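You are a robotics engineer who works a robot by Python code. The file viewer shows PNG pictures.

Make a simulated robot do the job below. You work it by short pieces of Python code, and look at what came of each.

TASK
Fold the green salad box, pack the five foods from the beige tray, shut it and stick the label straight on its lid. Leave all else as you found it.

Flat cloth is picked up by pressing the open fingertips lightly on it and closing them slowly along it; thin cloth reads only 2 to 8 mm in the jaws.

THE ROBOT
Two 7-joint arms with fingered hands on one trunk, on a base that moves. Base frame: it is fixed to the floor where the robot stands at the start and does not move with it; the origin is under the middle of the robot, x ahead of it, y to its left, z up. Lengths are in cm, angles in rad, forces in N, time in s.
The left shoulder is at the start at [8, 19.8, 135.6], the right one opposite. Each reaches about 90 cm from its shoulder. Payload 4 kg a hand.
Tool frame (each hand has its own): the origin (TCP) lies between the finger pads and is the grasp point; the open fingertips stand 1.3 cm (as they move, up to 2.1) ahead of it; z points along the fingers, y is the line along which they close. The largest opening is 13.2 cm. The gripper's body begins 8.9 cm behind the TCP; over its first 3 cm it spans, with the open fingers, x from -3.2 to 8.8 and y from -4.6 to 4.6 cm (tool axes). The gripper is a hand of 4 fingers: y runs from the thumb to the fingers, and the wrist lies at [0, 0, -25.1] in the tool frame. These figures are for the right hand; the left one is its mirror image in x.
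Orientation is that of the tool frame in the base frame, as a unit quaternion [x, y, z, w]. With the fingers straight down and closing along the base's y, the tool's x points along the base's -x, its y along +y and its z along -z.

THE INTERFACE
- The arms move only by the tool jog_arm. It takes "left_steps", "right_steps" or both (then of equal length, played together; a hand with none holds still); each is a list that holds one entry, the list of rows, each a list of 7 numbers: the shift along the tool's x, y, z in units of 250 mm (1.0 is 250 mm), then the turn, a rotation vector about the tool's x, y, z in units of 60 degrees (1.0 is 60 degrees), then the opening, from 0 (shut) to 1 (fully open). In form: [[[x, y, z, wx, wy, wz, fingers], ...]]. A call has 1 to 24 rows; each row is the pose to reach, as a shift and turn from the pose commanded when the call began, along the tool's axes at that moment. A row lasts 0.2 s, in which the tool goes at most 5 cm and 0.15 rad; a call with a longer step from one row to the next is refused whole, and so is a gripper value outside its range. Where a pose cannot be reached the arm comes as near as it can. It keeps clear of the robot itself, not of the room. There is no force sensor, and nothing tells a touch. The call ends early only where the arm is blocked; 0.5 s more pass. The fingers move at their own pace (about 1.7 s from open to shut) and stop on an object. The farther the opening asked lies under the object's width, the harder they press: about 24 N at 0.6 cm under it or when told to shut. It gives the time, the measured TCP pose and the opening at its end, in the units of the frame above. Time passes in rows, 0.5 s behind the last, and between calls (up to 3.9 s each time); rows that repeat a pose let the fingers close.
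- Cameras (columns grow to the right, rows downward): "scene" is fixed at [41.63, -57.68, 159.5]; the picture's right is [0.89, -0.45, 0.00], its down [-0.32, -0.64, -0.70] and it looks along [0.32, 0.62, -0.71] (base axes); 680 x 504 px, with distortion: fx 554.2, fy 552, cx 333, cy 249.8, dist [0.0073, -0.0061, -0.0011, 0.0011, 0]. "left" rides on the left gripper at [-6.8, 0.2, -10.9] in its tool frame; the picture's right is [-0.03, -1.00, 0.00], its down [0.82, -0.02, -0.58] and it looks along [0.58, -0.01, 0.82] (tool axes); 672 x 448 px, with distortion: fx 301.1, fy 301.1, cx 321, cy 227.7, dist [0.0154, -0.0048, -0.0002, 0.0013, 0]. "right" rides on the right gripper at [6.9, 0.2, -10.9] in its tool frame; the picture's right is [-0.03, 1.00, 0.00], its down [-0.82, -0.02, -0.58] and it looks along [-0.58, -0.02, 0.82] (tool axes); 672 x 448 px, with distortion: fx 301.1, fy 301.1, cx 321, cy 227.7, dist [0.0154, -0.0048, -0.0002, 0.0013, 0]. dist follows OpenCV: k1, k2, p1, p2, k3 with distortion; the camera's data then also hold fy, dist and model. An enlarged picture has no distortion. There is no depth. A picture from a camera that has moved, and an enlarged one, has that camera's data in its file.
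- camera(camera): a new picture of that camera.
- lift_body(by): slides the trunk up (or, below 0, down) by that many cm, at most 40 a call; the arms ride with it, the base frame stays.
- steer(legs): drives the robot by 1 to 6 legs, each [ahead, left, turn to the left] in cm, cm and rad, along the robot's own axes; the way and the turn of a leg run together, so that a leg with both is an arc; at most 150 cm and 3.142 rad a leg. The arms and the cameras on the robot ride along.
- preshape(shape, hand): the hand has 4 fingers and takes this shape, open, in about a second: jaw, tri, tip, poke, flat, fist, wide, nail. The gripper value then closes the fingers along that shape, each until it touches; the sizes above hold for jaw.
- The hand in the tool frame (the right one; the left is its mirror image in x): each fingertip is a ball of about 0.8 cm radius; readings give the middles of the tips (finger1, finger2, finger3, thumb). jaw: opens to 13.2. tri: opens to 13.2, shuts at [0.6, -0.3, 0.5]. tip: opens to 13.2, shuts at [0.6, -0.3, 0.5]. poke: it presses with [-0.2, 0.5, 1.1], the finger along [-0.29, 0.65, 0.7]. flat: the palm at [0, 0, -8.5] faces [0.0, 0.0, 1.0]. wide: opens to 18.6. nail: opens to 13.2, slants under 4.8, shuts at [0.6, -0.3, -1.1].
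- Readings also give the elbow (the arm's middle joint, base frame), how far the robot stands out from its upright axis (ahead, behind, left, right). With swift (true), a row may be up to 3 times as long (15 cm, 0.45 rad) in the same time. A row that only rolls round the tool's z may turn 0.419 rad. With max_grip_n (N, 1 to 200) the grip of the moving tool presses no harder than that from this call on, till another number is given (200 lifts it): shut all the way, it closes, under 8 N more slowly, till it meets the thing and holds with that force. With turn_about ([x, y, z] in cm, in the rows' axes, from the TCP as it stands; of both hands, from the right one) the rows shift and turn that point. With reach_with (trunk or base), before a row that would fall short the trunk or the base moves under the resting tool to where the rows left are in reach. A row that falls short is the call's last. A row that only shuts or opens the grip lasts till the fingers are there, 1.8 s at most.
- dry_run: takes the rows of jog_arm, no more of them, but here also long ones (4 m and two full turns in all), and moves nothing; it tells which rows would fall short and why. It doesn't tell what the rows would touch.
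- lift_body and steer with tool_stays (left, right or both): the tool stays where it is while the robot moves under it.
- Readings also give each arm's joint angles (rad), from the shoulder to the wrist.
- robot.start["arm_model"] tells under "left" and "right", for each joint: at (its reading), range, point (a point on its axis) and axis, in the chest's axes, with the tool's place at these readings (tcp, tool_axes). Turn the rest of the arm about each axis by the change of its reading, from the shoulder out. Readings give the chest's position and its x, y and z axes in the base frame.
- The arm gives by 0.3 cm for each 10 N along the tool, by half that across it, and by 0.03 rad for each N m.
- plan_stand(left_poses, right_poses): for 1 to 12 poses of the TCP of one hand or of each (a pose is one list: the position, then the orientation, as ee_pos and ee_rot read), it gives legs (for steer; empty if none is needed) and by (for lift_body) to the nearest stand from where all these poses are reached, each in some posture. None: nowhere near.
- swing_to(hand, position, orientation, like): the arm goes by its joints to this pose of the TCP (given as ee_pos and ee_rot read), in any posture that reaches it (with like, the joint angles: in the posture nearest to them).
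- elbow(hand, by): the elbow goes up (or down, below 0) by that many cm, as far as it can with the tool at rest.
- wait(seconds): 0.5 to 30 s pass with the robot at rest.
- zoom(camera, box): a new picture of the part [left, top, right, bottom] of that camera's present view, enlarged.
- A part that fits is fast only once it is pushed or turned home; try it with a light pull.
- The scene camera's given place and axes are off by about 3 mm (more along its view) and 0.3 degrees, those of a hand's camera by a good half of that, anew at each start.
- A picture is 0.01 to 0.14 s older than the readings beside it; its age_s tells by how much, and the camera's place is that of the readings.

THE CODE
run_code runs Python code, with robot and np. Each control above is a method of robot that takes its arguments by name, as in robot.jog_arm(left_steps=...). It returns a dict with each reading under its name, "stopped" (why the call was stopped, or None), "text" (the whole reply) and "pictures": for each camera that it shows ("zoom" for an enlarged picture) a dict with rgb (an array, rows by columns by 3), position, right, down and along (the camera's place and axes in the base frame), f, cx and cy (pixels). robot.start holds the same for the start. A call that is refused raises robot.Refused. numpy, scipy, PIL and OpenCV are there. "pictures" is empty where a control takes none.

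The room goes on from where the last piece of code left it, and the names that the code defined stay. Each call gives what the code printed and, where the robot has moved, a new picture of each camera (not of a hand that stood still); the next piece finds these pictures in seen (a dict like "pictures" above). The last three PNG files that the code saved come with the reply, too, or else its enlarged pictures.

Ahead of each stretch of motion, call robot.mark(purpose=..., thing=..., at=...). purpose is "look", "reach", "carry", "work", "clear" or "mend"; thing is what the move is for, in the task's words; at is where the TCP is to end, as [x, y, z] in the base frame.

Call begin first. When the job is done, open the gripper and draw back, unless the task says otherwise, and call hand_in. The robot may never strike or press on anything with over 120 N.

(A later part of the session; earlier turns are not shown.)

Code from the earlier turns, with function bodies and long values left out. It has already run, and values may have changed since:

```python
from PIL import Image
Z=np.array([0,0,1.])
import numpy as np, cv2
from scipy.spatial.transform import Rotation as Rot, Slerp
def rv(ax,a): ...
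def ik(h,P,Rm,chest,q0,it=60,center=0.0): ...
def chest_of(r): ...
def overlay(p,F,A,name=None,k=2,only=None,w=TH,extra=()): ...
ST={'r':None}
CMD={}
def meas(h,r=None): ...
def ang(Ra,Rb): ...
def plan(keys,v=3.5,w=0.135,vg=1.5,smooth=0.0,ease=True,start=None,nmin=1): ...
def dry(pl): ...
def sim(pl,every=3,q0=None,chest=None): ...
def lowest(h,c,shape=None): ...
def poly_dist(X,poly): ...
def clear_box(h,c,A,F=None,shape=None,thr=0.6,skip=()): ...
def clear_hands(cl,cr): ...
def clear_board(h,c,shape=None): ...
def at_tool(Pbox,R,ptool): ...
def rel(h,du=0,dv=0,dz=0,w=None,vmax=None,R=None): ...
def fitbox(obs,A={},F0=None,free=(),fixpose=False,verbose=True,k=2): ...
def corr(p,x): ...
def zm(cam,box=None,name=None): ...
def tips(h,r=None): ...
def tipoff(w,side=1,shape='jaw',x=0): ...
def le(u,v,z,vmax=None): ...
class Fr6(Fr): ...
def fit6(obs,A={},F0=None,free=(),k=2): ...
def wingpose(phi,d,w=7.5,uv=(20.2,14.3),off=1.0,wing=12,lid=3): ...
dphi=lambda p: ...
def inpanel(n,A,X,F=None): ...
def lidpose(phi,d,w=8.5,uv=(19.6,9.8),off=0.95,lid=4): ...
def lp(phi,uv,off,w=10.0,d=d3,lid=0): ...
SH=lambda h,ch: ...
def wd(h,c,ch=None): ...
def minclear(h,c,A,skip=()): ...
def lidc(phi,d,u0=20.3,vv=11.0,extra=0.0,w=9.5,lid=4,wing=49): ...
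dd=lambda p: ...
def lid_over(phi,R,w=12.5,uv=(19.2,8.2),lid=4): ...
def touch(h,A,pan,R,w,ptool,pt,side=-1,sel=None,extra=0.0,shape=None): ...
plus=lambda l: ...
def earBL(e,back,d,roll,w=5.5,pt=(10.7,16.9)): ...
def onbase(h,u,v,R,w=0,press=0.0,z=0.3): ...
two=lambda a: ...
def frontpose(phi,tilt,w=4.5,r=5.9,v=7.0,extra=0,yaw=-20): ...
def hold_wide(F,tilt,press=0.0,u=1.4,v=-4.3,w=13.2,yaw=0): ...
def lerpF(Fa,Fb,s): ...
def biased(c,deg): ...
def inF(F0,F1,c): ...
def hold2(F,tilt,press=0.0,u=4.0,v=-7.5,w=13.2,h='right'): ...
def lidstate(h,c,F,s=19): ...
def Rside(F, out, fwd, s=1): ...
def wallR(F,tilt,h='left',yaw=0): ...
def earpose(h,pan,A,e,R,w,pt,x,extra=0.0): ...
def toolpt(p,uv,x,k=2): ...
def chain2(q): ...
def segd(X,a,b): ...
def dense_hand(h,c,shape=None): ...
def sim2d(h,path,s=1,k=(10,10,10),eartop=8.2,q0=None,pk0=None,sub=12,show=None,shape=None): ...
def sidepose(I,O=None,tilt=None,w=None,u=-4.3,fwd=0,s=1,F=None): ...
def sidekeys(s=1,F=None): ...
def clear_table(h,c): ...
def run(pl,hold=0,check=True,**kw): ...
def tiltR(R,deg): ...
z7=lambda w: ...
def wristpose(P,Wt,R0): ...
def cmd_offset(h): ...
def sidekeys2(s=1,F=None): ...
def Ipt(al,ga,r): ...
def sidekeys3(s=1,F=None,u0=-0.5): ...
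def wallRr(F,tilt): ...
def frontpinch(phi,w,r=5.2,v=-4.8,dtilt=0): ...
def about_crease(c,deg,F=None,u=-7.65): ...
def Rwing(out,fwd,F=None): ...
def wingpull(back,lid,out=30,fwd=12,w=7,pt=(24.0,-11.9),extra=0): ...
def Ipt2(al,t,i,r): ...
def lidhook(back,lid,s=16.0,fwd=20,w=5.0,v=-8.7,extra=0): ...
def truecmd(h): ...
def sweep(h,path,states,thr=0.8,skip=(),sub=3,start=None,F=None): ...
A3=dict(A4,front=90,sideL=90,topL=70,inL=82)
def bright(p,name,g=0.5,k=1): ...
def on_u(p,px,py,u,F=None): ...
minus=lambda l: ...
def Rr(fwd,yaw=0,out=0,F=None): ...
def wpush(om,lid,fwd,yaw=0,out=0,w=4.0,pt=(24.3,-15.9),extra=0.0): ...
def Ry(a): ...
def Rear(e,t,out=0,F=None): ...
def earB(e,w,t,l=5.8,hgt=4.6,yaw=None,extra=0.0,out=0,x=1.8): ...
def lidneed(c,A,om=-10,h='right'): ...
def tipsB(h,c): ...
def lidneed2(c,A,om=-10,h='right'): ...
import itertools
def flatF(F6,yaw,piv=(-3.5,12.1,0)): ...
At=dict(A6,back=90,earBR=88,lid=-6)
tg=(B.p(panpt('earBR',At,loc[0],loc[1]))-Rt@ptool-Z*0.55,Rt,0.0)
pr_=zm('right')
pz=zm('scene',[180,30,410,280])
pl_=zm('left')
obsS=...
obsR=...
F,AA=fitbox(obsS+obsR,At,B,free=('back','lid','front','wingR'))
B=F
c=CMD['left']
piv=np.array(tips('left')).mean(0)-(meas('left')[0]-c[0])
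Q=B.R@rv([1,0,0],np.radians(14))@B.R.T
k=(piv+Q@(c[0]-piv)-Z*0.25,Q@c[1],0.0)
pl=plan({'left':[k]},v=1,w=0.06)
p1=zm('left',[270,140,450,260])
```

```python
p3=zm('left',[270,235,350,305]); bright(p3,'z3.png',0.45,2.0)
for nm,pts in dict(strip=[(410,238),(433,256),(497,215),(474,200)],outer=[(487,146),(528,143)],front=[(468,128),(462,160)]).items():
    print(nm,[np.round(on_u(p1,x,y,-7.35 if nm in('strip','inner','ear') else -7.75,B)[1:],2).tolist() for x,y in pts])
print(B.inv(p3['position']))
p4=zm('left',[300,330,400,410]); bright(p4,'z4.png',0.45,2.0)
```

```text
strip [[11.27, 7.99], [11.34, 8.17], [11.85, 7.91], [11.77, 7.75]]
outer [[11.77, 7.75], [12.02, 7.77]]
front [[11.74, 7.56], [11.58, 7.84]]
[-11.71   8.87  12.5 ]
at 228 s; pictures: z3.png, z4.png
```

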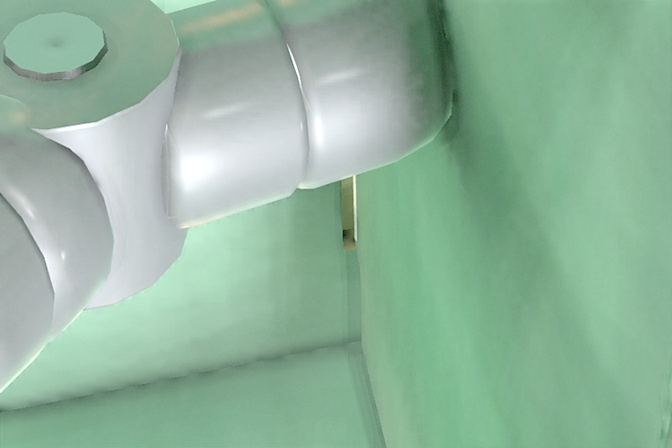

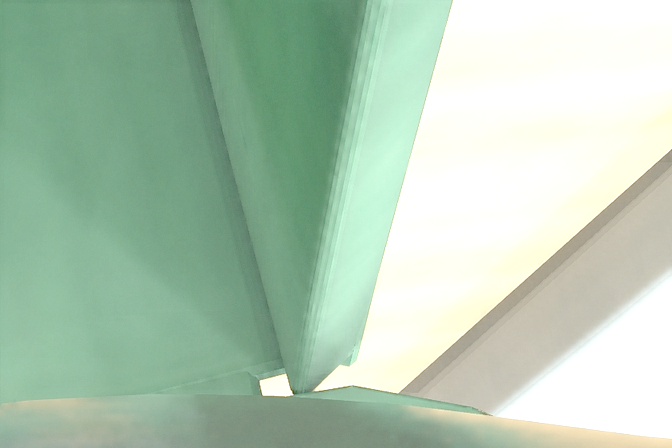

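```python
cL=CMD['left']; pivL=np.array(tips('left')).mean(0)-(meas('left')[0]-cL[0])
def rollL(deg,pitch=0,dz=0):
    Q=B.R@rv([1,0,0],np.radians(deg))@Ry(-np.radians(pitch))@B.R.T
    return (pivL+Q@(cL[0]-pivL)+Z*dz,Q@cL[1],0.0)
kL=rollL(-22,3,0.3); kLm=(kL[0]+Z*1.0,kL[1],0.6)
print(B.R.T@kL[1][:,2])
A3.update(topL=63,inL=117)
ch=chest_of(ST['r']); qR=np.array(ST['r']['right_joint angles'])
def toppress(w,ya,ou,t,uc,x,vc=11.45,zc=8.2+0.8):
    R=Rear(ya,t,ou); return (B.p(uc,vc,zc)-R@tipoff(w,1,'jaw',x),R,w)
res=[]
for w,ya,ou,t,uc in itertools.product((0,3,6,9),(45,70,90),(0,10,20,30),(0,8,16),(3.5,4.5)):
    x=0 if ya==90 else -1.8
    c=toppress(w,ya,ou,t,uc+(1.0 if x else -0.3),x)
    chd=clear_hands(kLm,c)[0]; cb=clear_box('right',c,A3,thr=2,skip=('topL','inL','sideL','earBL','earFL'))
    m=min([v[0] for v in cb.values()]+[2])
    if chd>1.0 and m>0.2:
        q,ep,er=ik('right',c[0],c[1],ch,qR,center=0.03)
        res.append((round(min(chd,m+1.5),2),chd,m,w,ya,ou,t,uc,round(ep,2),q.round(2).tolist(),round(wd('right',c))))
for r_ in sorted(res,reverse=True)[:30]: print(r_)
```

```text
[ 0.22 -0.14 -0.96]
(2.19, 2.6, 0.69, 9, 90, 30, 8, 4.5, np.float64(2.25), [-0.45, 0.19, 0.68, 1.19, 2.52, 2.31, 1.26], 49)
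(2.19, 2.4, 0.69, 6, 90, 30, 8, 4.5, np.float64(2.19), [-0.48, 0.21, 0.68, 1.18, 2.52, 2.3, 1.29], 50)
(2.18, 2.5, 0.68, 9, 90, 20, 8, 4.5, np.float64(0.0), [-0.42, 0.26, 0.52, 1.27, 2.62, 2.23, 1.26], 50)
(2.11, 2.3, 0.61, 9, 90, 20, 0, 3.5, np.float64(0.0), [-0.4, 0.35, 0.49, 1.17, 2.58, 2.39, 1.14], 52)
(1.9, 1.9, 0.8, 9, 90, 30, 16, 4.5, np.float64(1.73), [-0.5, 0.12, 0.65, 1.32, 2.52, 2.15, 1.42], 47)
(1.9, 1.9, 0.56, 9, 90, 10, 0, 4.5, np.float64(0.0), [-0.47, 0.42, 0.56, 1.01, 2.34, 2.48, 1.08], 54)
(1.79, 2.3, 0.29, 6, 90, 30, 0, 3.5, np.float64(0.0), [-0.36, 0.4, 0.28, 1.34, 2.83, 2.28, 1.22], 52)
(1.7, 1.7, 0.77, 6, 90, 20, 0, 3.5, np.float64(0.0), [-0.43, 0.38, 0.47, 1.17, 2.58, 2.39, 1.17], 52)
(1.7, 1.7, 0.37, 3, 90, 30, 0, 3.5, np.float64(0.0), [-0.38, 0.42, 0.28, 1.33, 2.82, 2.28, 1.25], 52)
(1.6, 1.6, 1.62, 9, 90, 30, 8, 3.5, np.float64(2.13), [-0.46, 0.16, 0.68, 1.23, 2.52, 2.32, 1.25], 49)
(1.6, 1.6, 1.41, 9, 90, 10, 0, 3.5, np.float64(0.0), [-0.48, 0.38, 0.59, 1.04, 2.32, 2.51, 1.07], 53)
(1.6, 1.6, 0.81, 6, 90, 30, 16, 4.5, np.float64(1.86), [-0.53, 0.12, 0.66, 1.33, 2.52, 2.13, 1.46], 47)
(1.6, 1.6, 0.79, 9, 90, 20, 16, 4.5, np.float64(0.0), [-0.46, 0.16, 0.52, 1.41, 2.63, 2.09, 1.38], 47)
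(1.5, 1.5, 1.62, 6, 90, 30, 8, 3.5, np.float64(2.07), [-0.48, 0.18, 0.69, 1.22, 2.52, 2.31, 1.29], 49)
(1.5, 1.5, 1.6, 9, 90, 20, 8, 3.5, np.float64(0.0), [-0.43, 0.22, 0.54, 1.31, 2.61, 2.25, 1.26], 49)
(1.4, 1.4, 1.62, 3, 90, 30, 8, 3.5, np.float64(2.02), [-0.51, 0.19, 0.7, 1.2, 2.52, 2.3, 1.32], 49)
(1.4, 1.4, 0.69, 3, 90, 30, 8, 4.5, np.float64(2.14), [-0.5, 0.23, 0.69, 1.17, 2.52, 2.29, 1.32], 50)
(1.3, 1.3, 1.6, 6, 90, 20, 8, 3.5, np.float64(0.0), [-0.46, 0.25, 0.52, 1.3, 2.6, 2.25, 1.29], 49)
(1.2, 1.2, 1.59, 9, 90, 10, 8, 3.5, np.float64(0.0), [-0.51, 0.26, 0.62, 1.19, 2.34, 2.38, 1.18], 50)
(1.2, 1.2, 0.68, 6, 90, 20, 8, 4.5, np.float64(0.0), [-0.45, 0.29, 0.51, 1.26, 2.61, 2.23, 1.29], 50)
(1.2, 1.2, 0.67, 9, 90, 10, 8, 4.5, np.float64(0.0), [-0.5, 0.3, 0.6, 1.16, 2.36, 2.36, 1.19], 51)
(1.2, 1.2, 0.38, 0, 70, 20, 8, 4.5, np.float64(0.0), [-0.5, 0.3, 0.55, 1.19, 2.62, 2.2, 1.0], 51)
(1.2, 1.2, 0.26, 0, 70, 30, 8, 4.5, np.float64(2.15), [-0.52, 0.22, 0.71, 1.15, 2.52, 2.27, 1.0], 50)
(1.1, 1.1, 0.76, 9, 90, 10, 16, 4.5, np.float64(0.0), [-0.54, 0.2, 0.6, 1.3, 2.37, 2.22, 1.3], 48)
at 228 s; pictures: none, as the robot has not moved
```

```python
kL=rollL(-26,8,0.3); kLm=(kL[0]+Z*1.0,kL[1],0.6)
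print(B.R.T@kL[1][:,2],clear_box('left',kLm,A3,thr=1.5,skip=('inL','sideL','earFL','earBL')),wd('left',kL))
def toppress0(ya,ou,t,uc,x,vc=11.5,zc=8.2+0.75,w=0.0):
    R=Rear(ya,t,ou); return (B.p(uc,vc,zc)-R@np.array([x,0.35,0.4]),R,w)
res=[]
for ya,ou,t,uc in itertools.product((80,90),(8,14,20),(0,4,8),(3.4,3.8,4.2,4.6)):
    c=toppress0(ya,ou,t,uc,0)
    ch_=clear_hands(kLm,c); cb=clear_box('right',c,A3,thr=2,skip=('topL','inL','sideL','earBL','earFL'))
    m=min([v[0] for v in cb.values()]+[2])
    if ch_[0]>0.3 and m>0.1:
        q,ep,er=ik('right',c[0],c[1],ch,qR,center=0.03)
        res.append((round(min(ch_[0],m+1.0),2),ch_,m,ya,ou,t,uc,round(ep,2),q.round(2).tolist(),round(wd('right',c))))
for r_ in sorted(res,reverse=True)[:14]: print(r_)
```

```text
[ 0.31 -0.2  -0.93] {'base': (1.17, 'tip-'), 'front': (0.49, 'prox+')} 36.73909303065984
(1.3, (1.3, 'palm', 'cam'), 0.53, 80, 20, 0, 3.8, np.float64(0.0), [-0.48, 0.46, 0.46, 1.08, 2.61, 2.33, 1.08], 54)
(1.13, (1.5, 'palm', 'cam'), 0.13, 80, 20, 0, 4.2, np.float64(0.0), [-0.48, 0.47, 0.45, 1.07, 2.62, 2.32, 1.08], 54)
(1.1, (1.1, 'palm', 'cam'), 0.93, 80, 20, 0, 3.4, np.float64(0.0), [-0.49, 0.44, 0.47, 1.1, 2.6, 2.34, 1.08], 53)
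(0.9, (0.9, 'palm', 'cam'), 0.44, 80, 20, 4, 4.2, np.float64(0.0), [-0.5, 0.41, 0.48, 1.14, 2.61, 2.26, 1.13], 53)
(0.8, (0.8, 'palm', 'cam'), 0.2, 80, 14, 0, 4.2, np.float64(0.0), [-0.52, 0.51, 0.47, 0.99, 2.48, 2.37, 1.06], 55)
(0.7, (0.7, 'palm', 'cam'), 0.81, 80, 20, 4, 3.8, np.float64(0.0), [-0.5, 0.4, 0.49, 1.16, 2.61, 2.28, 1.13], 52)
(0.6, (0.6, 'palm', 'cam'), 1.18, 80, 20, 4, 3.4, np.float64(0.0), [-0.5, 0.38, 0.49, 1.17, 2.6, 2.28, 1.13], 52)
(0.6, (0.6, 'palm', 'cam'), 0.6, 80, 14, 0, 3.8, np.float64(0.0), [-0.53, 0.5, 0.49, 1.01, 2.47, 2.38, 1.05], 55)
(0.6, (0.6, 'palm', 'cam'), 0.44, 90, 20, 0, 3.8, np.float64(0.0), [-0.48, 0.47, 0.43, 1.11, 2.6, 2.34, 1.25], 54)
(0.5, (0.5, 'palm', 'cam'), 0.11, 80, 20, 8, 4.6, np.float64(0.0), [-0.51, 0.36, 0.5, 1.19, 2.62, 2.19, 1.19], 51)
(0.4, (0.4, 'palm', 'cam'), 0.99, 80, 14, 0, 3.4, np.float64(0.0), [-0.53, 0.48, 0.5, 1.02, 2.46, 2.39, 1.05], 54)
at 228 s; pictures: none, as the robot has not moved
```

```python
kL=rollL(-26,4,0.3); kLm=(kL[0]+Z*1.0,kL[1],0.6)
res=[]
for w,ya,ou,t,uc in itertools.product((0,2.5),(45,55,65,75),(10,16,22),(0,5),(4.4,5.0,5.6,6.2)):
    R=Rear(ya,t,ou); c=(B.p(uc,11.5,8.95)-R@np.array([-1.8,0.35 if w==0 else 0.8+w/2,0.4]),R,w)
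    ch_=clear_hands(kLm,c); cb=clear_box('right',c,A3,thr=2,skip=('topL','inL','sideL','earBL','earFL'))
    m=min([v[0] for v in cb.values()]+[2])
    if ch_[0]>0.8 and m>-0.3:
        q,ep,er=ik('right',c[0],c[1],ch,qR,center=0.03)
        res.append((round(min(ch_[0],m+1.8),2),ch_,m,list(cb),w,ya,ou,t,uc,round(ep,2),q[4].round(2),tipsB('right',c).round(1).tolist()))
for r_ in sorted(res,reverse=True)[:14]: print(r_)
```

```text
(1.89, (2.2, 'palm', 'cam'), 0.09, ['back', 'lid', 'tuck', 'wingL'], 0, 75, 22, 0, 5.6, np.float64(0.0), np.float64(2.66), [[2.0, 11.1, 8.7], [2.4, 9.6, 8.1], [5.5, 11.9, 9.0], [5.9, 10.5, 8.4]])
(1.87, (1.9, 'palm', 'prox+'), 0.07, ['back', 'lid', 'tuck', 'wingL'], 2.5, 75, 16, 0, 5.0, np.float64(0.0), np.float64(2.51), [[1.5, 10.6, 8.6], [2.6, 6.8, 7.5], [5.0, 11.5, 8.9], [6.1, 7.7, 7.8]])
(1.8, (1.8, 'palm', 'cam'), 0.16, ['back', 'lid', 'tuck', 'wingL'], 2.5, 75, 10, 0, 5.0, np.float64(0.0), np.float64(2.37), [[1.5, 10.6, 8.7], [2.6, 6.7, 8.0], [5.0, 11.5, 8.9], [6.1, 7.6, 8.2]])
(1.77, (1.9, 'palm', 'prox+'), -0.03, ['back', 'lid', 'tuck', 'wingL'], 2.5, 75, 22, 0, 5.0, np.float64(0.0), np.float64(2.66), [[1.5, 10.7, 8.5], [2.6, 7.0, 7.0], [5.0, 11.5, 8.9], [6.1, 7.9, 7.4]])
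(1.72, (2.1, 'palm', 'prox+'), -0.08, ['back', 'lid', 'wingL'], 2.5, 75, 16, 5, 5.6, np.float64(0.0), np.float64(2.53), [[2.1, 10.7, 8.3], [3.2, 6.9, 7.3], [5.6, 11.5, 8.9], [6.7, 7.7, 7.9]])
(1.7, (1.7, 'palm', 'prox+'), 0.69, ['back', 'lid', 'tuck', 'wingL'], 0, 75, 22, 0, 5.0, np.float64(0.0), np.float64(2.65), [[1.4, 11.1, 8.7], [1.8, 9.6, 8.1], [4.9, 11.9, 9.0], [5.3, 10.5, 8.4]])
(1.7, (1.7, 'palm', 'cam'), -0.09, ['back', 'lid', 'tuck', 'wingL'], 0, 75, 22, 5, 6.2, np.float64(0.0), np.float64(2.67), [[2.6, 11.2, 8.4], [3.0, 9.7, 7.8], [6.1, 11.9, 9.0], [6.5, 10.5, 8.5]])
(1.63, (2.1, 'palm', 'prox+'), -0.17, ['back', 'lid', 'tuck', 'wingL'], 2.5, 75, 22, 5, 5.6, np.float64(0.0), np.float64(2.68), [[2.1, 10.8, 8.2], [3.2, 7.1, 6.8], [5.6, 11.5, 8.9], [6.7, 7.8, 7.5]])
(1.6, (1.6, 'palm', 'cam'), 0.51, ['back', 'lid', 'wingL'], 0, 75, 22, 5, 5.6, np.float64(0.0), np.float64(2.67), [[2.0, 11.2, 8.4], [2.4, 9.7, 7.8], [5.5, 11.9, 9.0], [5.9, 10.5, 8.5]])
(1.5, (1.5, 'palm', 'prox+'), 0.52, ['back', 'lid', 'wingL'], 2.5, 75, 16, 5, 5.0, np.float64(0.0), np.float64(2.52), [[1.5, 10.7, 8.3], [2.6, 6.9, 7.3], [5.0, 11.5, 8.9], [6.1, 7.7, 7.9]])
(1.5, (1.5, 'palm', 'prox+'), 0.42, ['back', 'lid', 'wingL'], 2.5, 75, 22, 5, 5.0, np.float64(0.0), np.float64(2.67), [[1.5, 10.8, 8.2], [2.6, 7.1, 6.8], [5.0, 11.5, 8.9], [6.1, 7.8, 7.5]])
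(1.5, (1.5, 'palm', 'prox+'), -0.15, ['back', 'lid', 'tuck', 'wingL'], 0, 65, 16, 5, 5.6, np.float64(0.0), np.float64(2.53), [[2.2, 10.5, 8.3], [2.8, 9.1, 7.9], [5.4, 11.9, 9.0], [6.1, 10.5, 8.6]])
(1.5, (1.5, 'palm', 'prox+'), -0.21, ['back', 'lid', 'wingL'], 0, 65, 22, 5, 5.6, np.float64(0.0), np.float64(2.68), [[2.2, 10.6, 8.2], [2.8, 9.3, 7.7], [5.4, 11.9, 9.0], [6.1, 10.6, 8.5]])
(1.4, (1.4, 'palm', 'prox+'), 0.02, ['back', 'lid', 'tuck', 'wingL'], 0, 65, 16, 0, 5.0, np.float64(0.0), np.float64(2.52), [[1.5, 10.5, 8.5], [2.2, 9.1, 8.1], [4.8, 11.9, 9.0], [5.5, 10.5, 8.6]])
at 228 s; pictures: none, as the robot has not moved
```

```python
Rp=Rear(75,0,20)
ptn=np.array([1.8,0.7,0.3])   # near plus tip
kpress=(B.p(1.7,11.3,8.95)-Rp@ptn,Rp,0.0)
print(tipsB('right',kpress).round(2).tolist(),clear_hands(kLm,kpress),clear_box('right',kpress,A3,thr=1.5))
c=CMD['right']; m=meas('right')[0]
ka=(m+Z*0.1,c[1],1.2)
kb=(m+B.R@np.array([0.6,-1.6,3.2]),Rear(86,10,0),1.6)
kc=(m+B.R@np.array([0.8,-0.5,6.0]),Rear(84,9,2),1.0)
kd=(kpress[0]+B.R@np.array([-0.6,-7.0,1.6]),Rear(77,3,17),0.0)
ke=(kpress[0]+B.R@np.array([0,0,0.9]),Rp,0.0)
def lerpc(a,b,t): 
    return (a[0]+(b[0]-a[0])*t,Slerp([0,1],Rot.from_matrix([a[1],b[1]]))(t).as_matrix(),a[2]+(b[2]-a[2])*t)
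pl=plan({'right':[ka+(0.7,),kb+(2.2,),kc,kd,ke+(2.4,)],'left':[lerpc(cL,kL,0.1),lerpc(cL,kL,0.35),lerpc(cL,kL,0.6),kL,kL]},v=3.5,w=0.1)
sim(pl,every=3); print(dry(pl))
sweep('right',pl['right'],[A3],thr=0.6,skip=('earBR',))
for a,b in zip(pl['left'],pl['right']): print(B.inv(b[0]),round(b[2],1),clear_hands((a[0]+Z*1.0,a[1],0.6),b))
```

```text
[[1.67, 11.46, 8.8], [2.09, 10.01, 8.27], [5.15, 12.33, 9.11], [5.57, 10.88, 8.59]] (1.5, 'palm', 'cam') {'back': (1.41, 'tip-'), 'lid': (0.45, 'prox-'), 'tuck': (0.78, 'wrist'), 'earBL': (0.68, 'tip-'), 'sideL': (0.23, 'tip+'), 'topL': (-0.21, 'tip+'), 'inL': (-0.21, 'tip+'), 'wingL': (1.07, 'tip+')}
right 13 rows; max err 0.00 cm 0.000 rad
   0 [-0.23 -0.1   0.78  1.36  2.21  2.37  0.83] 0.00 elbow [-32. -17.  18.]
   3 [-0.19 -0.11  0.99  1.23  2.12  2.55  0.59] 0.00 elbow [-30. -18.  21.]
   6 [-0.3   0.03  0.96  1.11  2.26  2.55  0.69] 0.00 elbow [-28. -15.  23.]
   9 [-0.41  0.23  0.78  1.04  2.5   2.43  0.88] 0.00 elbow [-25. -12.  23.]
   12 [-0.49  0.39  0.64  0.96  2.62  2.31  1.  ] 0.00 elbow [-23. -10.  25.]
left 13 rows; max err 0.00 cm 0.000 rad
   0 [-0.34 -0.38  1.03  1.27  0.58 -2.32 -0.46] 0.00 elbow [-35.  17.  19.]
   3 [-0.21 -0.47  1.06  1.36  0.71 -2.19 -0.58] 0.00 elbow [-37.  19.  19.]
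   6 [-0.12 -0.52  1.07  1.41  0.81 -2.11 -0.66] 0.00 elbow [-38.  20.  19.]
   9 [-0.06 -0.54  1.06  1.42  0.88 -2.06 -0.71] 0.00 elbow [-39.  20.  18.]
   12 [-0.06 -0.55  1.07  1.42  0.88 -2.06 -0.72] 0.00 elbow [-39.  20.  19.]
every row is in reach
left fingertips at the last pose, as now bent (base frame): [[55.9, 35.0, 86.2], [58.4, 37.6, 87.0], [57.4, 39.0, 86.2], [54.8, 36.5, 85.5]]
right fingertips at the last pose, as now bent (base frame): [[61.2, 39.3, 94.1], [63.0, 42.4, 94.4], [64.0, 41.7, 94.0], [61.9, 38.8, 93.6]]
  row 12 {'lid': (0.56, 'prox-')}
[  0.72 -12.33   3.82] 0.6 (5.7, 'wrist', 'wrist')
[  1.07 -12.82   4.93] 1.3 (7.7, 'wrist', 'wrist')
[  1.43 -13.78   6.79] 1.5 (10.6, 'wrist', 'wrist')
[  1.65 -13.31   9.03] 1.2 (13.4, 'wrist', 'wrist')
[  1.87 -11.    10.12] 0.9 (13.2, 'prox+', 'prox+')
[ 2.13 -7.63 10.26] 0.7 (10.8, 'prox+', 'prox+')
[ 2.39 -4.26 10.41] 0.5 (8.3, 'prox+', 'mid+')
[ 2.64 -0.9  10.55] 0.3 (5.9, 'prox+', 'mid+')
[ 2.9   2.47 10.69] 0.1 (3.7, 'prox+', 'mid+')
[ 3.13  5.25 10.63] 0.0 (2.4, 'prox+', 'mid+')
[ 3.32  7.55 10.4 ] 0.0 (1.8, 'palm', 'prox+')
[ 3.52  9.85 10.17] 0.0 (1.8, 'palm', 'prox+')
[ 3.62 11.   10.06] 0.0 (1.7, 'palm', 'cam')
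at 230 s; pictures: scene
```

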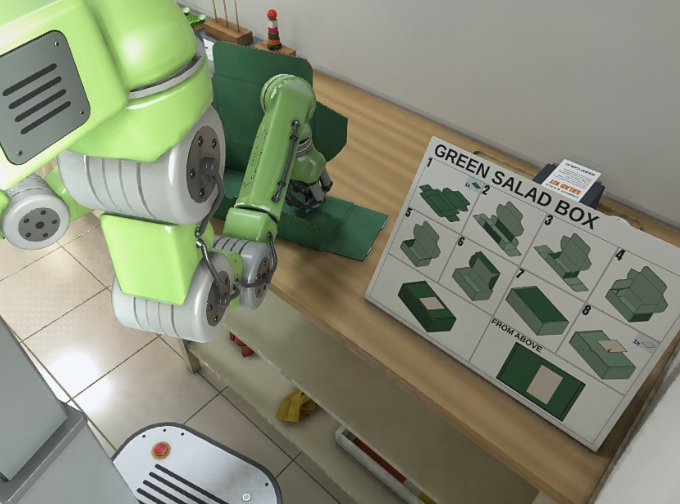

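```python
mL=meas('left'); tc=np.array(tips('left')).mean(0); off=(tc-mL[0])@mL[1]; print(off)
RL=kL[1]; offn=np.array([off[0],-0.2,off[2]])
kL=(tc-Z*0.95-RL@offn,RL,0.0); print(B.inv(kL[0]),B.inv(CMD['left'][0]))
robot.mark(purpose='work',thing='left side wall of the salad box: keep it pinched and make room for the other hand',at=list(map(float,kL[0])))
r=run(plan({'left':[kL]},v=1,w=0.11))
print(B.inv(np.array(tips('left'))))
pl_=zm('left'); overlay(pl_,B,A3,'o1.png')
```

```text
[-0.01 -0.55  0.08]
[-2.9  11.31  2.44] [-3.1  11.32  1.95]
left box [-2.98 11.47  3.48] meas-cmd [-0.08  0.16  1.04] rot [ 0.27 -0.31 -0.09] w 2.24 q [-0.07 -0.52  1.04  1.47  0.9  -2.12 -0.67]
right box [  0.74 -12.28   3.85] meas-cmd [ 0.2  -0.02  0.32] rot [-0.01 -0.75 -0.23] w 1.89 q [-0.23 -0.11  0.77  1.38  2.22  2.36  0.83]
t 232.2 chest [26.98, -1.32, 129.56] stopped None
[[-4.67 10.7   3.14]
 [-1.25 10.68  3.9 ]
 [-1.2  12.56  3.55]
 [-4.74 12.6   2.77]]
at 232 s; pictures: scene, left, o1.png
```

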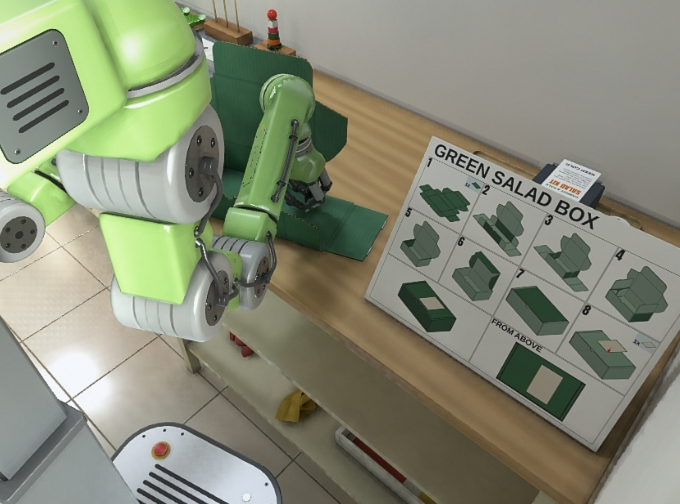

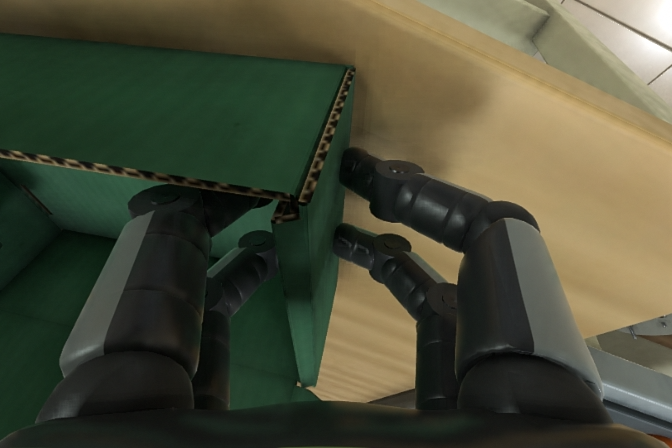

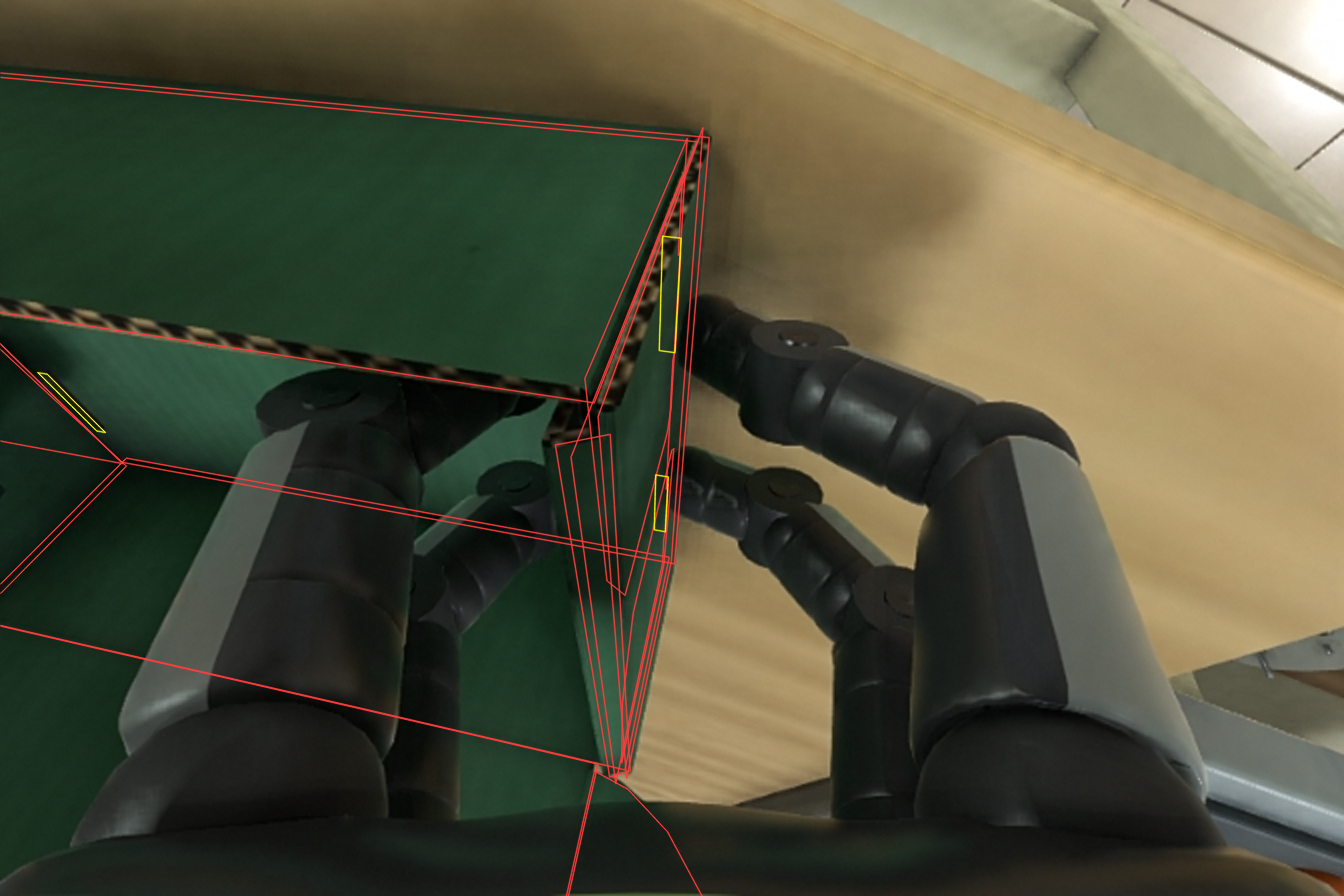

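```python
c=CMD['right']; m=meas('right')[0]
ka=(m+Z*0.1,c[1],1.2)
kb=(m+B.R@np.array([0.6,-1.6,3.2]),Rear(86,10,0),1.6)
kc=(m+B.R@np.array([0.8,-0.5,6.0]),Rear(84,9,2),1.0)
kd=(kpress[0]+B.R@np.array([-0.3,-7.0,1.6]),Rear(77,3,17),0.0)
ke=(kpress[0]+B.R@np.array([0.1,-2.5,1.3]),Rp,0.0)
pl=plan({'right':[ka+(0.7,),kb+(2.2,),kc,kd,ke+(2.4,)]},v=3.5,w=0.1)
robot.mark(purpose='reach',thing='top of the left side wall of the salad box',at=list(map(float,kpress[0])))
r=run(pl)
pl_=zm('left'); overlay(pl_,B,A3,'o1.png')
pr_=zm('right'); overlay(pr_,B,A3,'o2.png')
print(B.inv(np.array(tips('right'))))
```

```text
left box [-2.73 11.27  3.4 ] meas-cmd [ 0.17 -0.04  0.96] rot [-0.06 -0.28  0.49] w 2.14 q [-0.07 -0.52  1.03  1.47  0.89 -2.1  -0.67]
right box [ 3.85  8.52 10.33] meas-cmd [ 0.13  0.02 -0.13] rot [-0.11 -0.07  0.01] w 0.0 q [-0.44  0.38  0.56  1.1   2.55  2.43  0.9 ]
t 235.9 chest [27.22, -1.28, 129.52] stopped None
[[ 1.99  8.6   9.89]
 [ 5.45  9.45 10.19]
 [ 5.7   8.67  9.93]
 [ 2.28  7.64  9.46]]
at 236 s; pictures: scene, right, o1.png, o2.png
```

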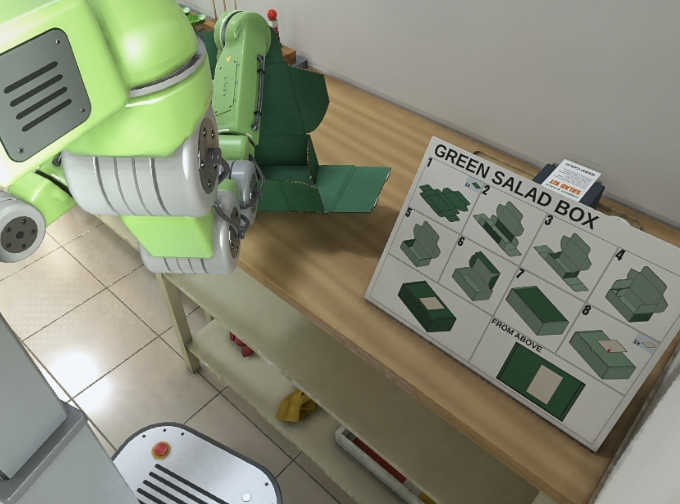

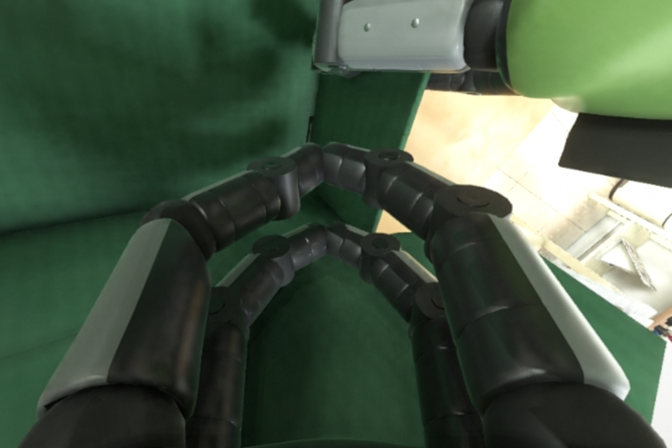

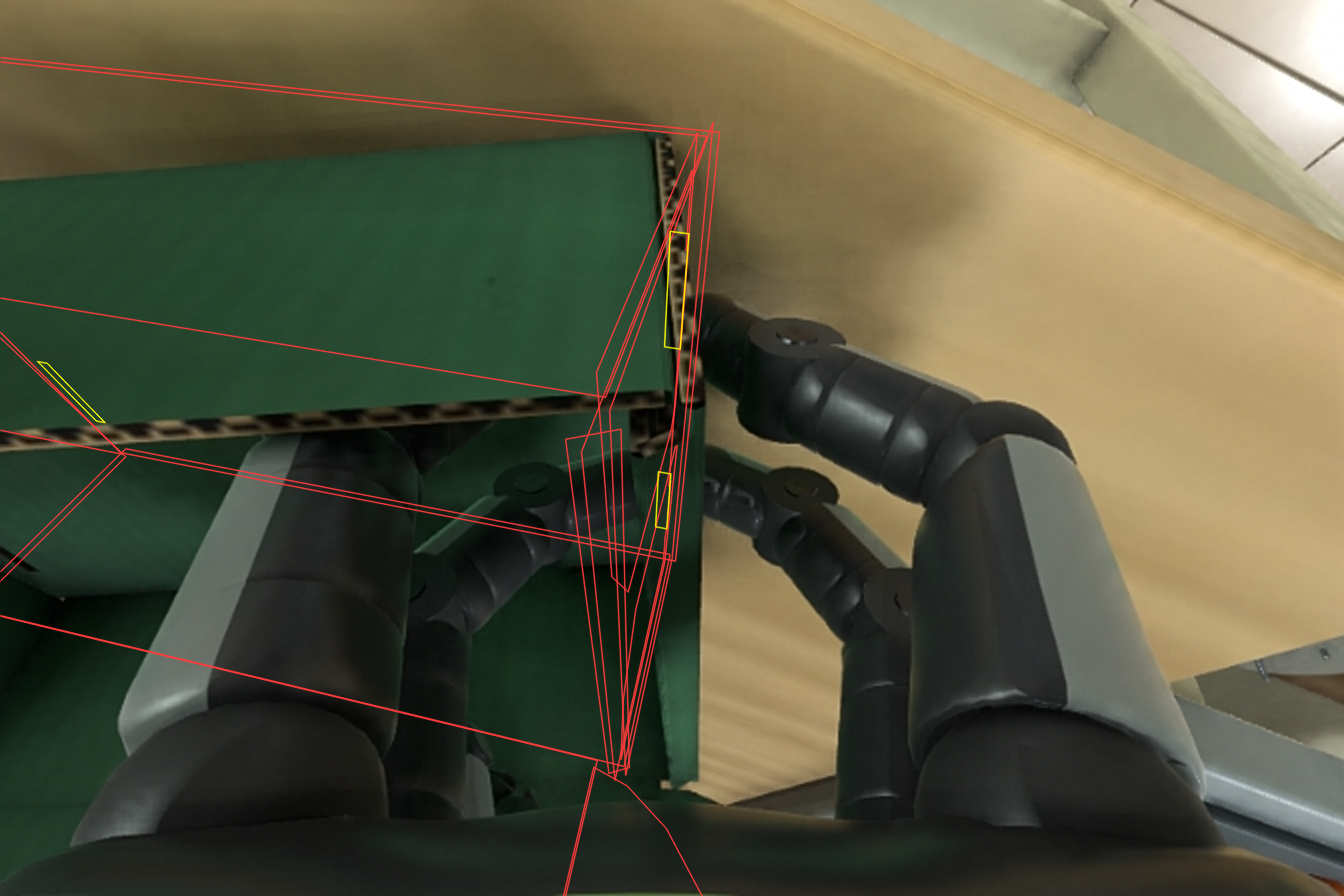

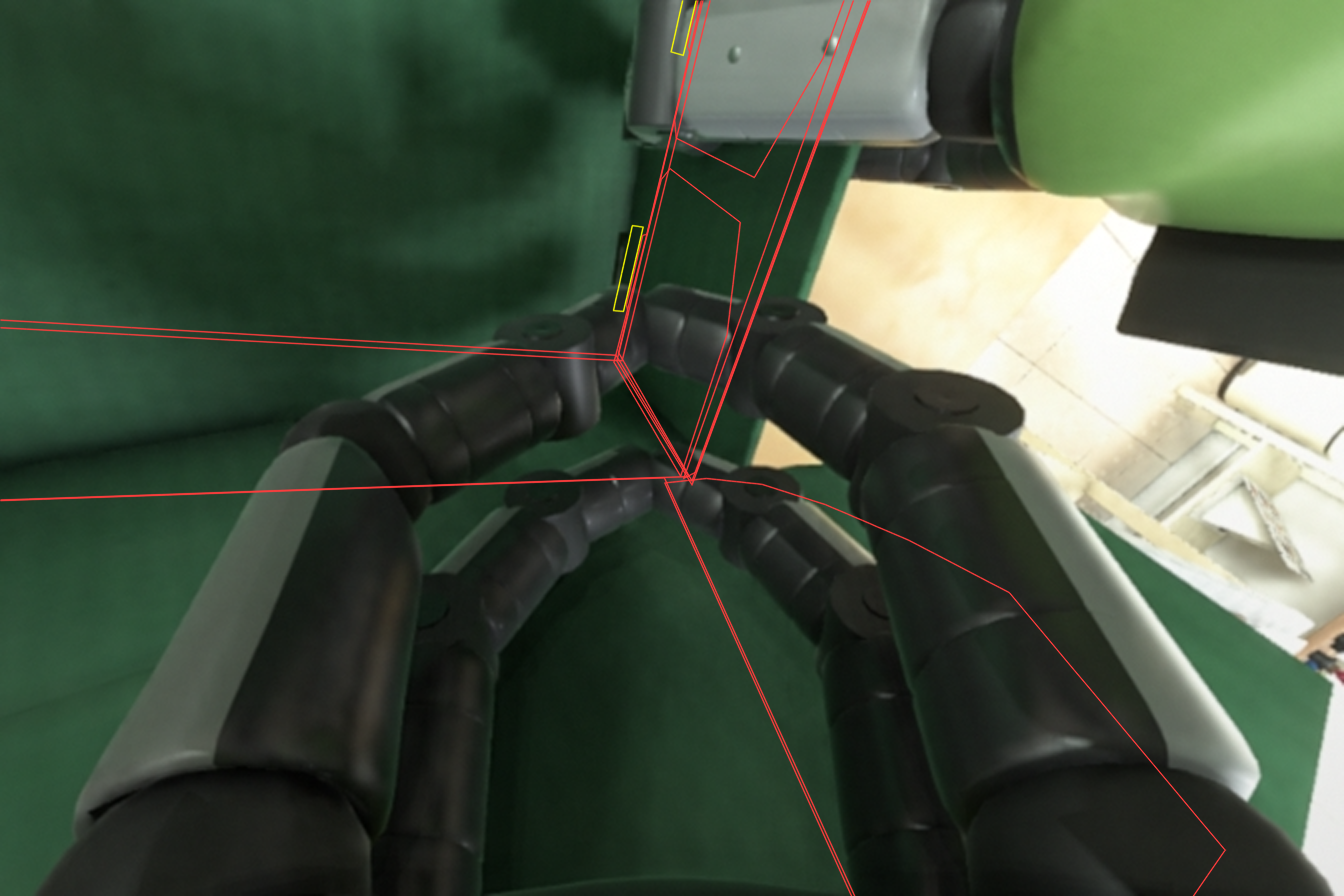

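```python
pz=zm('scene',[180,10,410,260]); Image.fromarray(np.asarray(pz['rgb'])).resize((1360,int(pz['rgb'].shape[0]*2)),Image.LANCZOS).save('o2.png'); print(pz['rgb'].shape)
p1=zm('left',[290,170,380,240]); bright(p1,'z1.png',0.6,1.2)
```

```text
(507, 680, 3)
at 236 s; pictures: o2.png, z1.png
```

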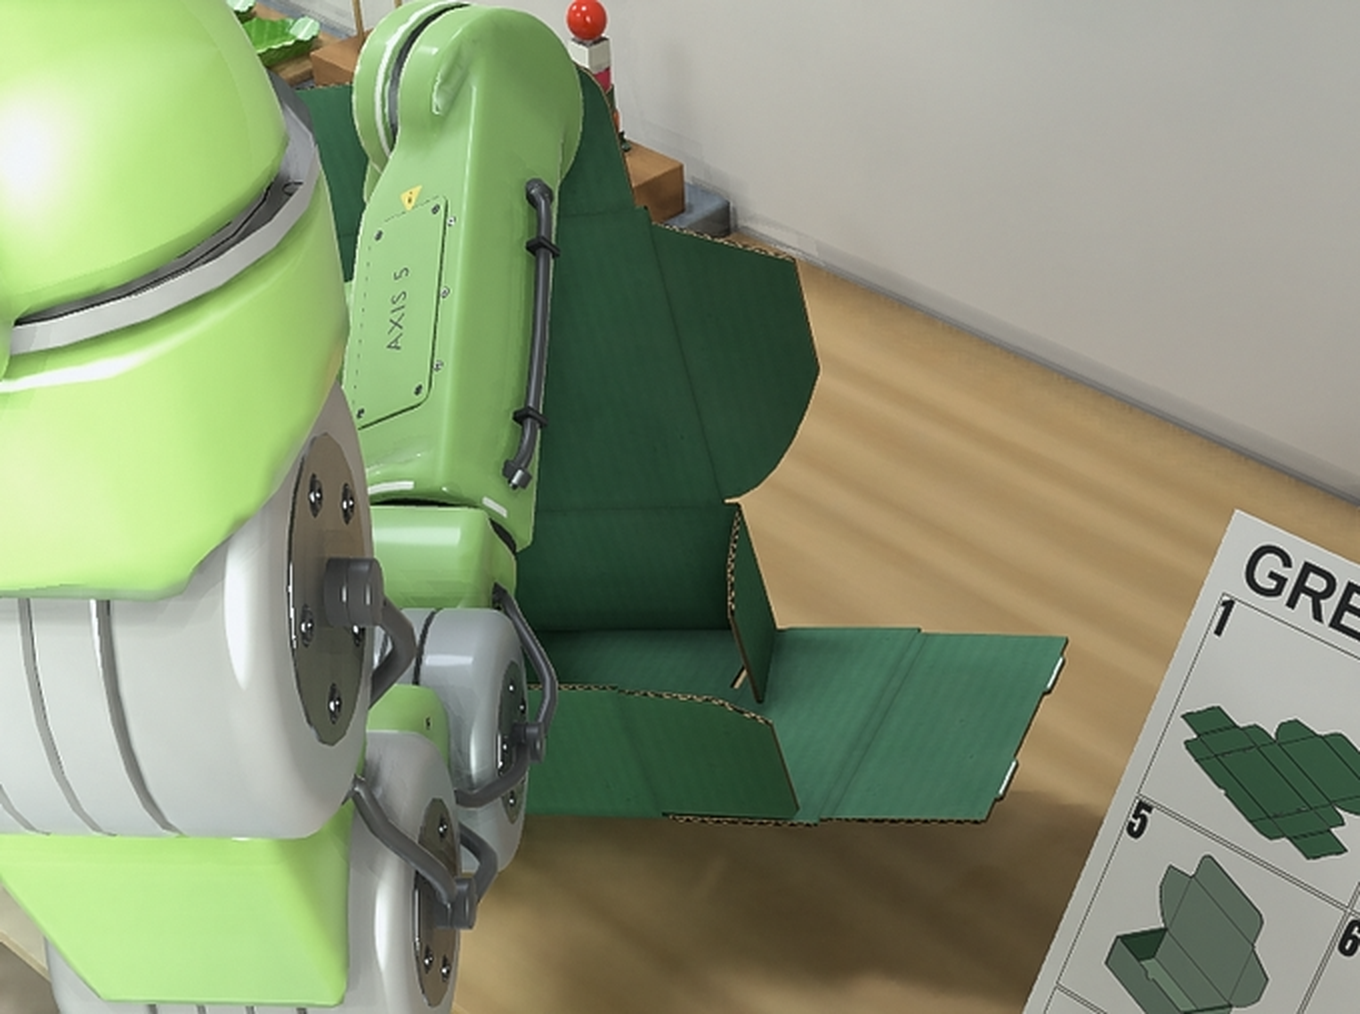

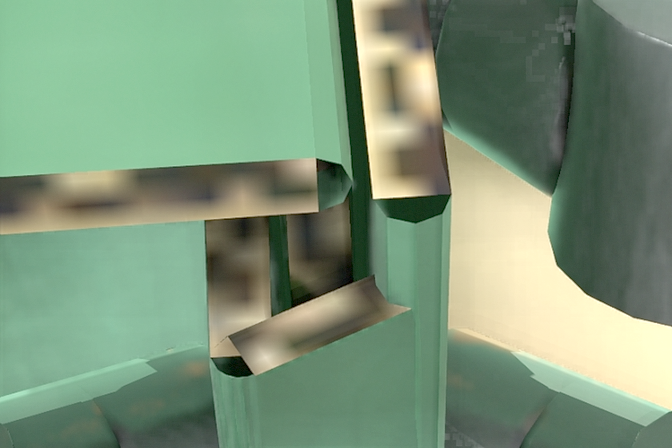

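```python
obsS=[(pz,'inR',(7.1,-27.67),(1067,637)),(pz,'inR',(-7.1,-27.67),(986,819)),(pz,'sideR',(7.75,-19.7),(920,628)),(pz,'sideR',(-7.75,-19.7),(817,823)),
     (pz,'lid',(30.05,-11.0),(647,208)),(pz,'wingR',(27.1,-17.6),(795,260)),(pz,'wingR',(21.6,-17.6),(819,372)),(pz,'earFR',(-13.4,-19.05),(768,722)),(pz,'back',(15.1,-11.83),(737,503)),(pz,'earBR',(8.4,-19.05),(757,700))]
obsL=[(pl_,'sideL',(-7.75,12.07,0.0),(672,137)),(pl_,'sideL',(-7.75,19.7,0.0),(702,402)),(pl_,'sideL',(7.35,19.7,0.0),(697,777)),(pl_,'front',(-15.1,11.83,0.0),(665,393))]
obsR=[(pr_,'base',(2.45,11.25),(617,233)),(pr_,'wingL',(21.6,17.6),(1332,685))]
F6,A6=fit6(obsS+obsL+obsR[:1],dict(A3,earBR=60),B,free=('back','earBR','lid','front','wingR'))
overlay(pl_,F6,A6,'o1.png'); overlay(pr_,F6,A6,'o2.png')
print(F6.inv(np.array(tips('left'))),F6.inv(np.array(tips('right'))))
print(clear_box('right',CMD['right'],A6,F6,thr=2))
```

```text
pose [67.71 30.49 86.75] yaw,pitch,roll [ 43.84   0.33 -14.17] in old frame [ 1.28 -0.27  2.8 ] {'back': 88.7, 'earBR': 73.7, 'lid': -3.7, 'front': 89.1, 'wingR': -2.5} res [0.12 0.13 0.1  0.13 0.02 0.07 0.07 0.16 0.18 0.08 0.17 0.07 0.04 0.05 0.13]
[[-4.85 10.75  3.02]
 [-1.42 10.72  3.9 ]
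 [-1.14 12.67  3.63]
 [-4.89 12.69  3.03]] [[1.43 6.79 9.01]
 [4.94 7.28 9.43]
 [5.13 6.58 8.98]
 [1.64 5.95 8.35]]
{'back': (1.92, 'mid-'), 'lid': (1.2, 'prox-'), 'tuck': (0.52, 'wrist')}
at 236 s; pictures: o1.png, o2.png
```

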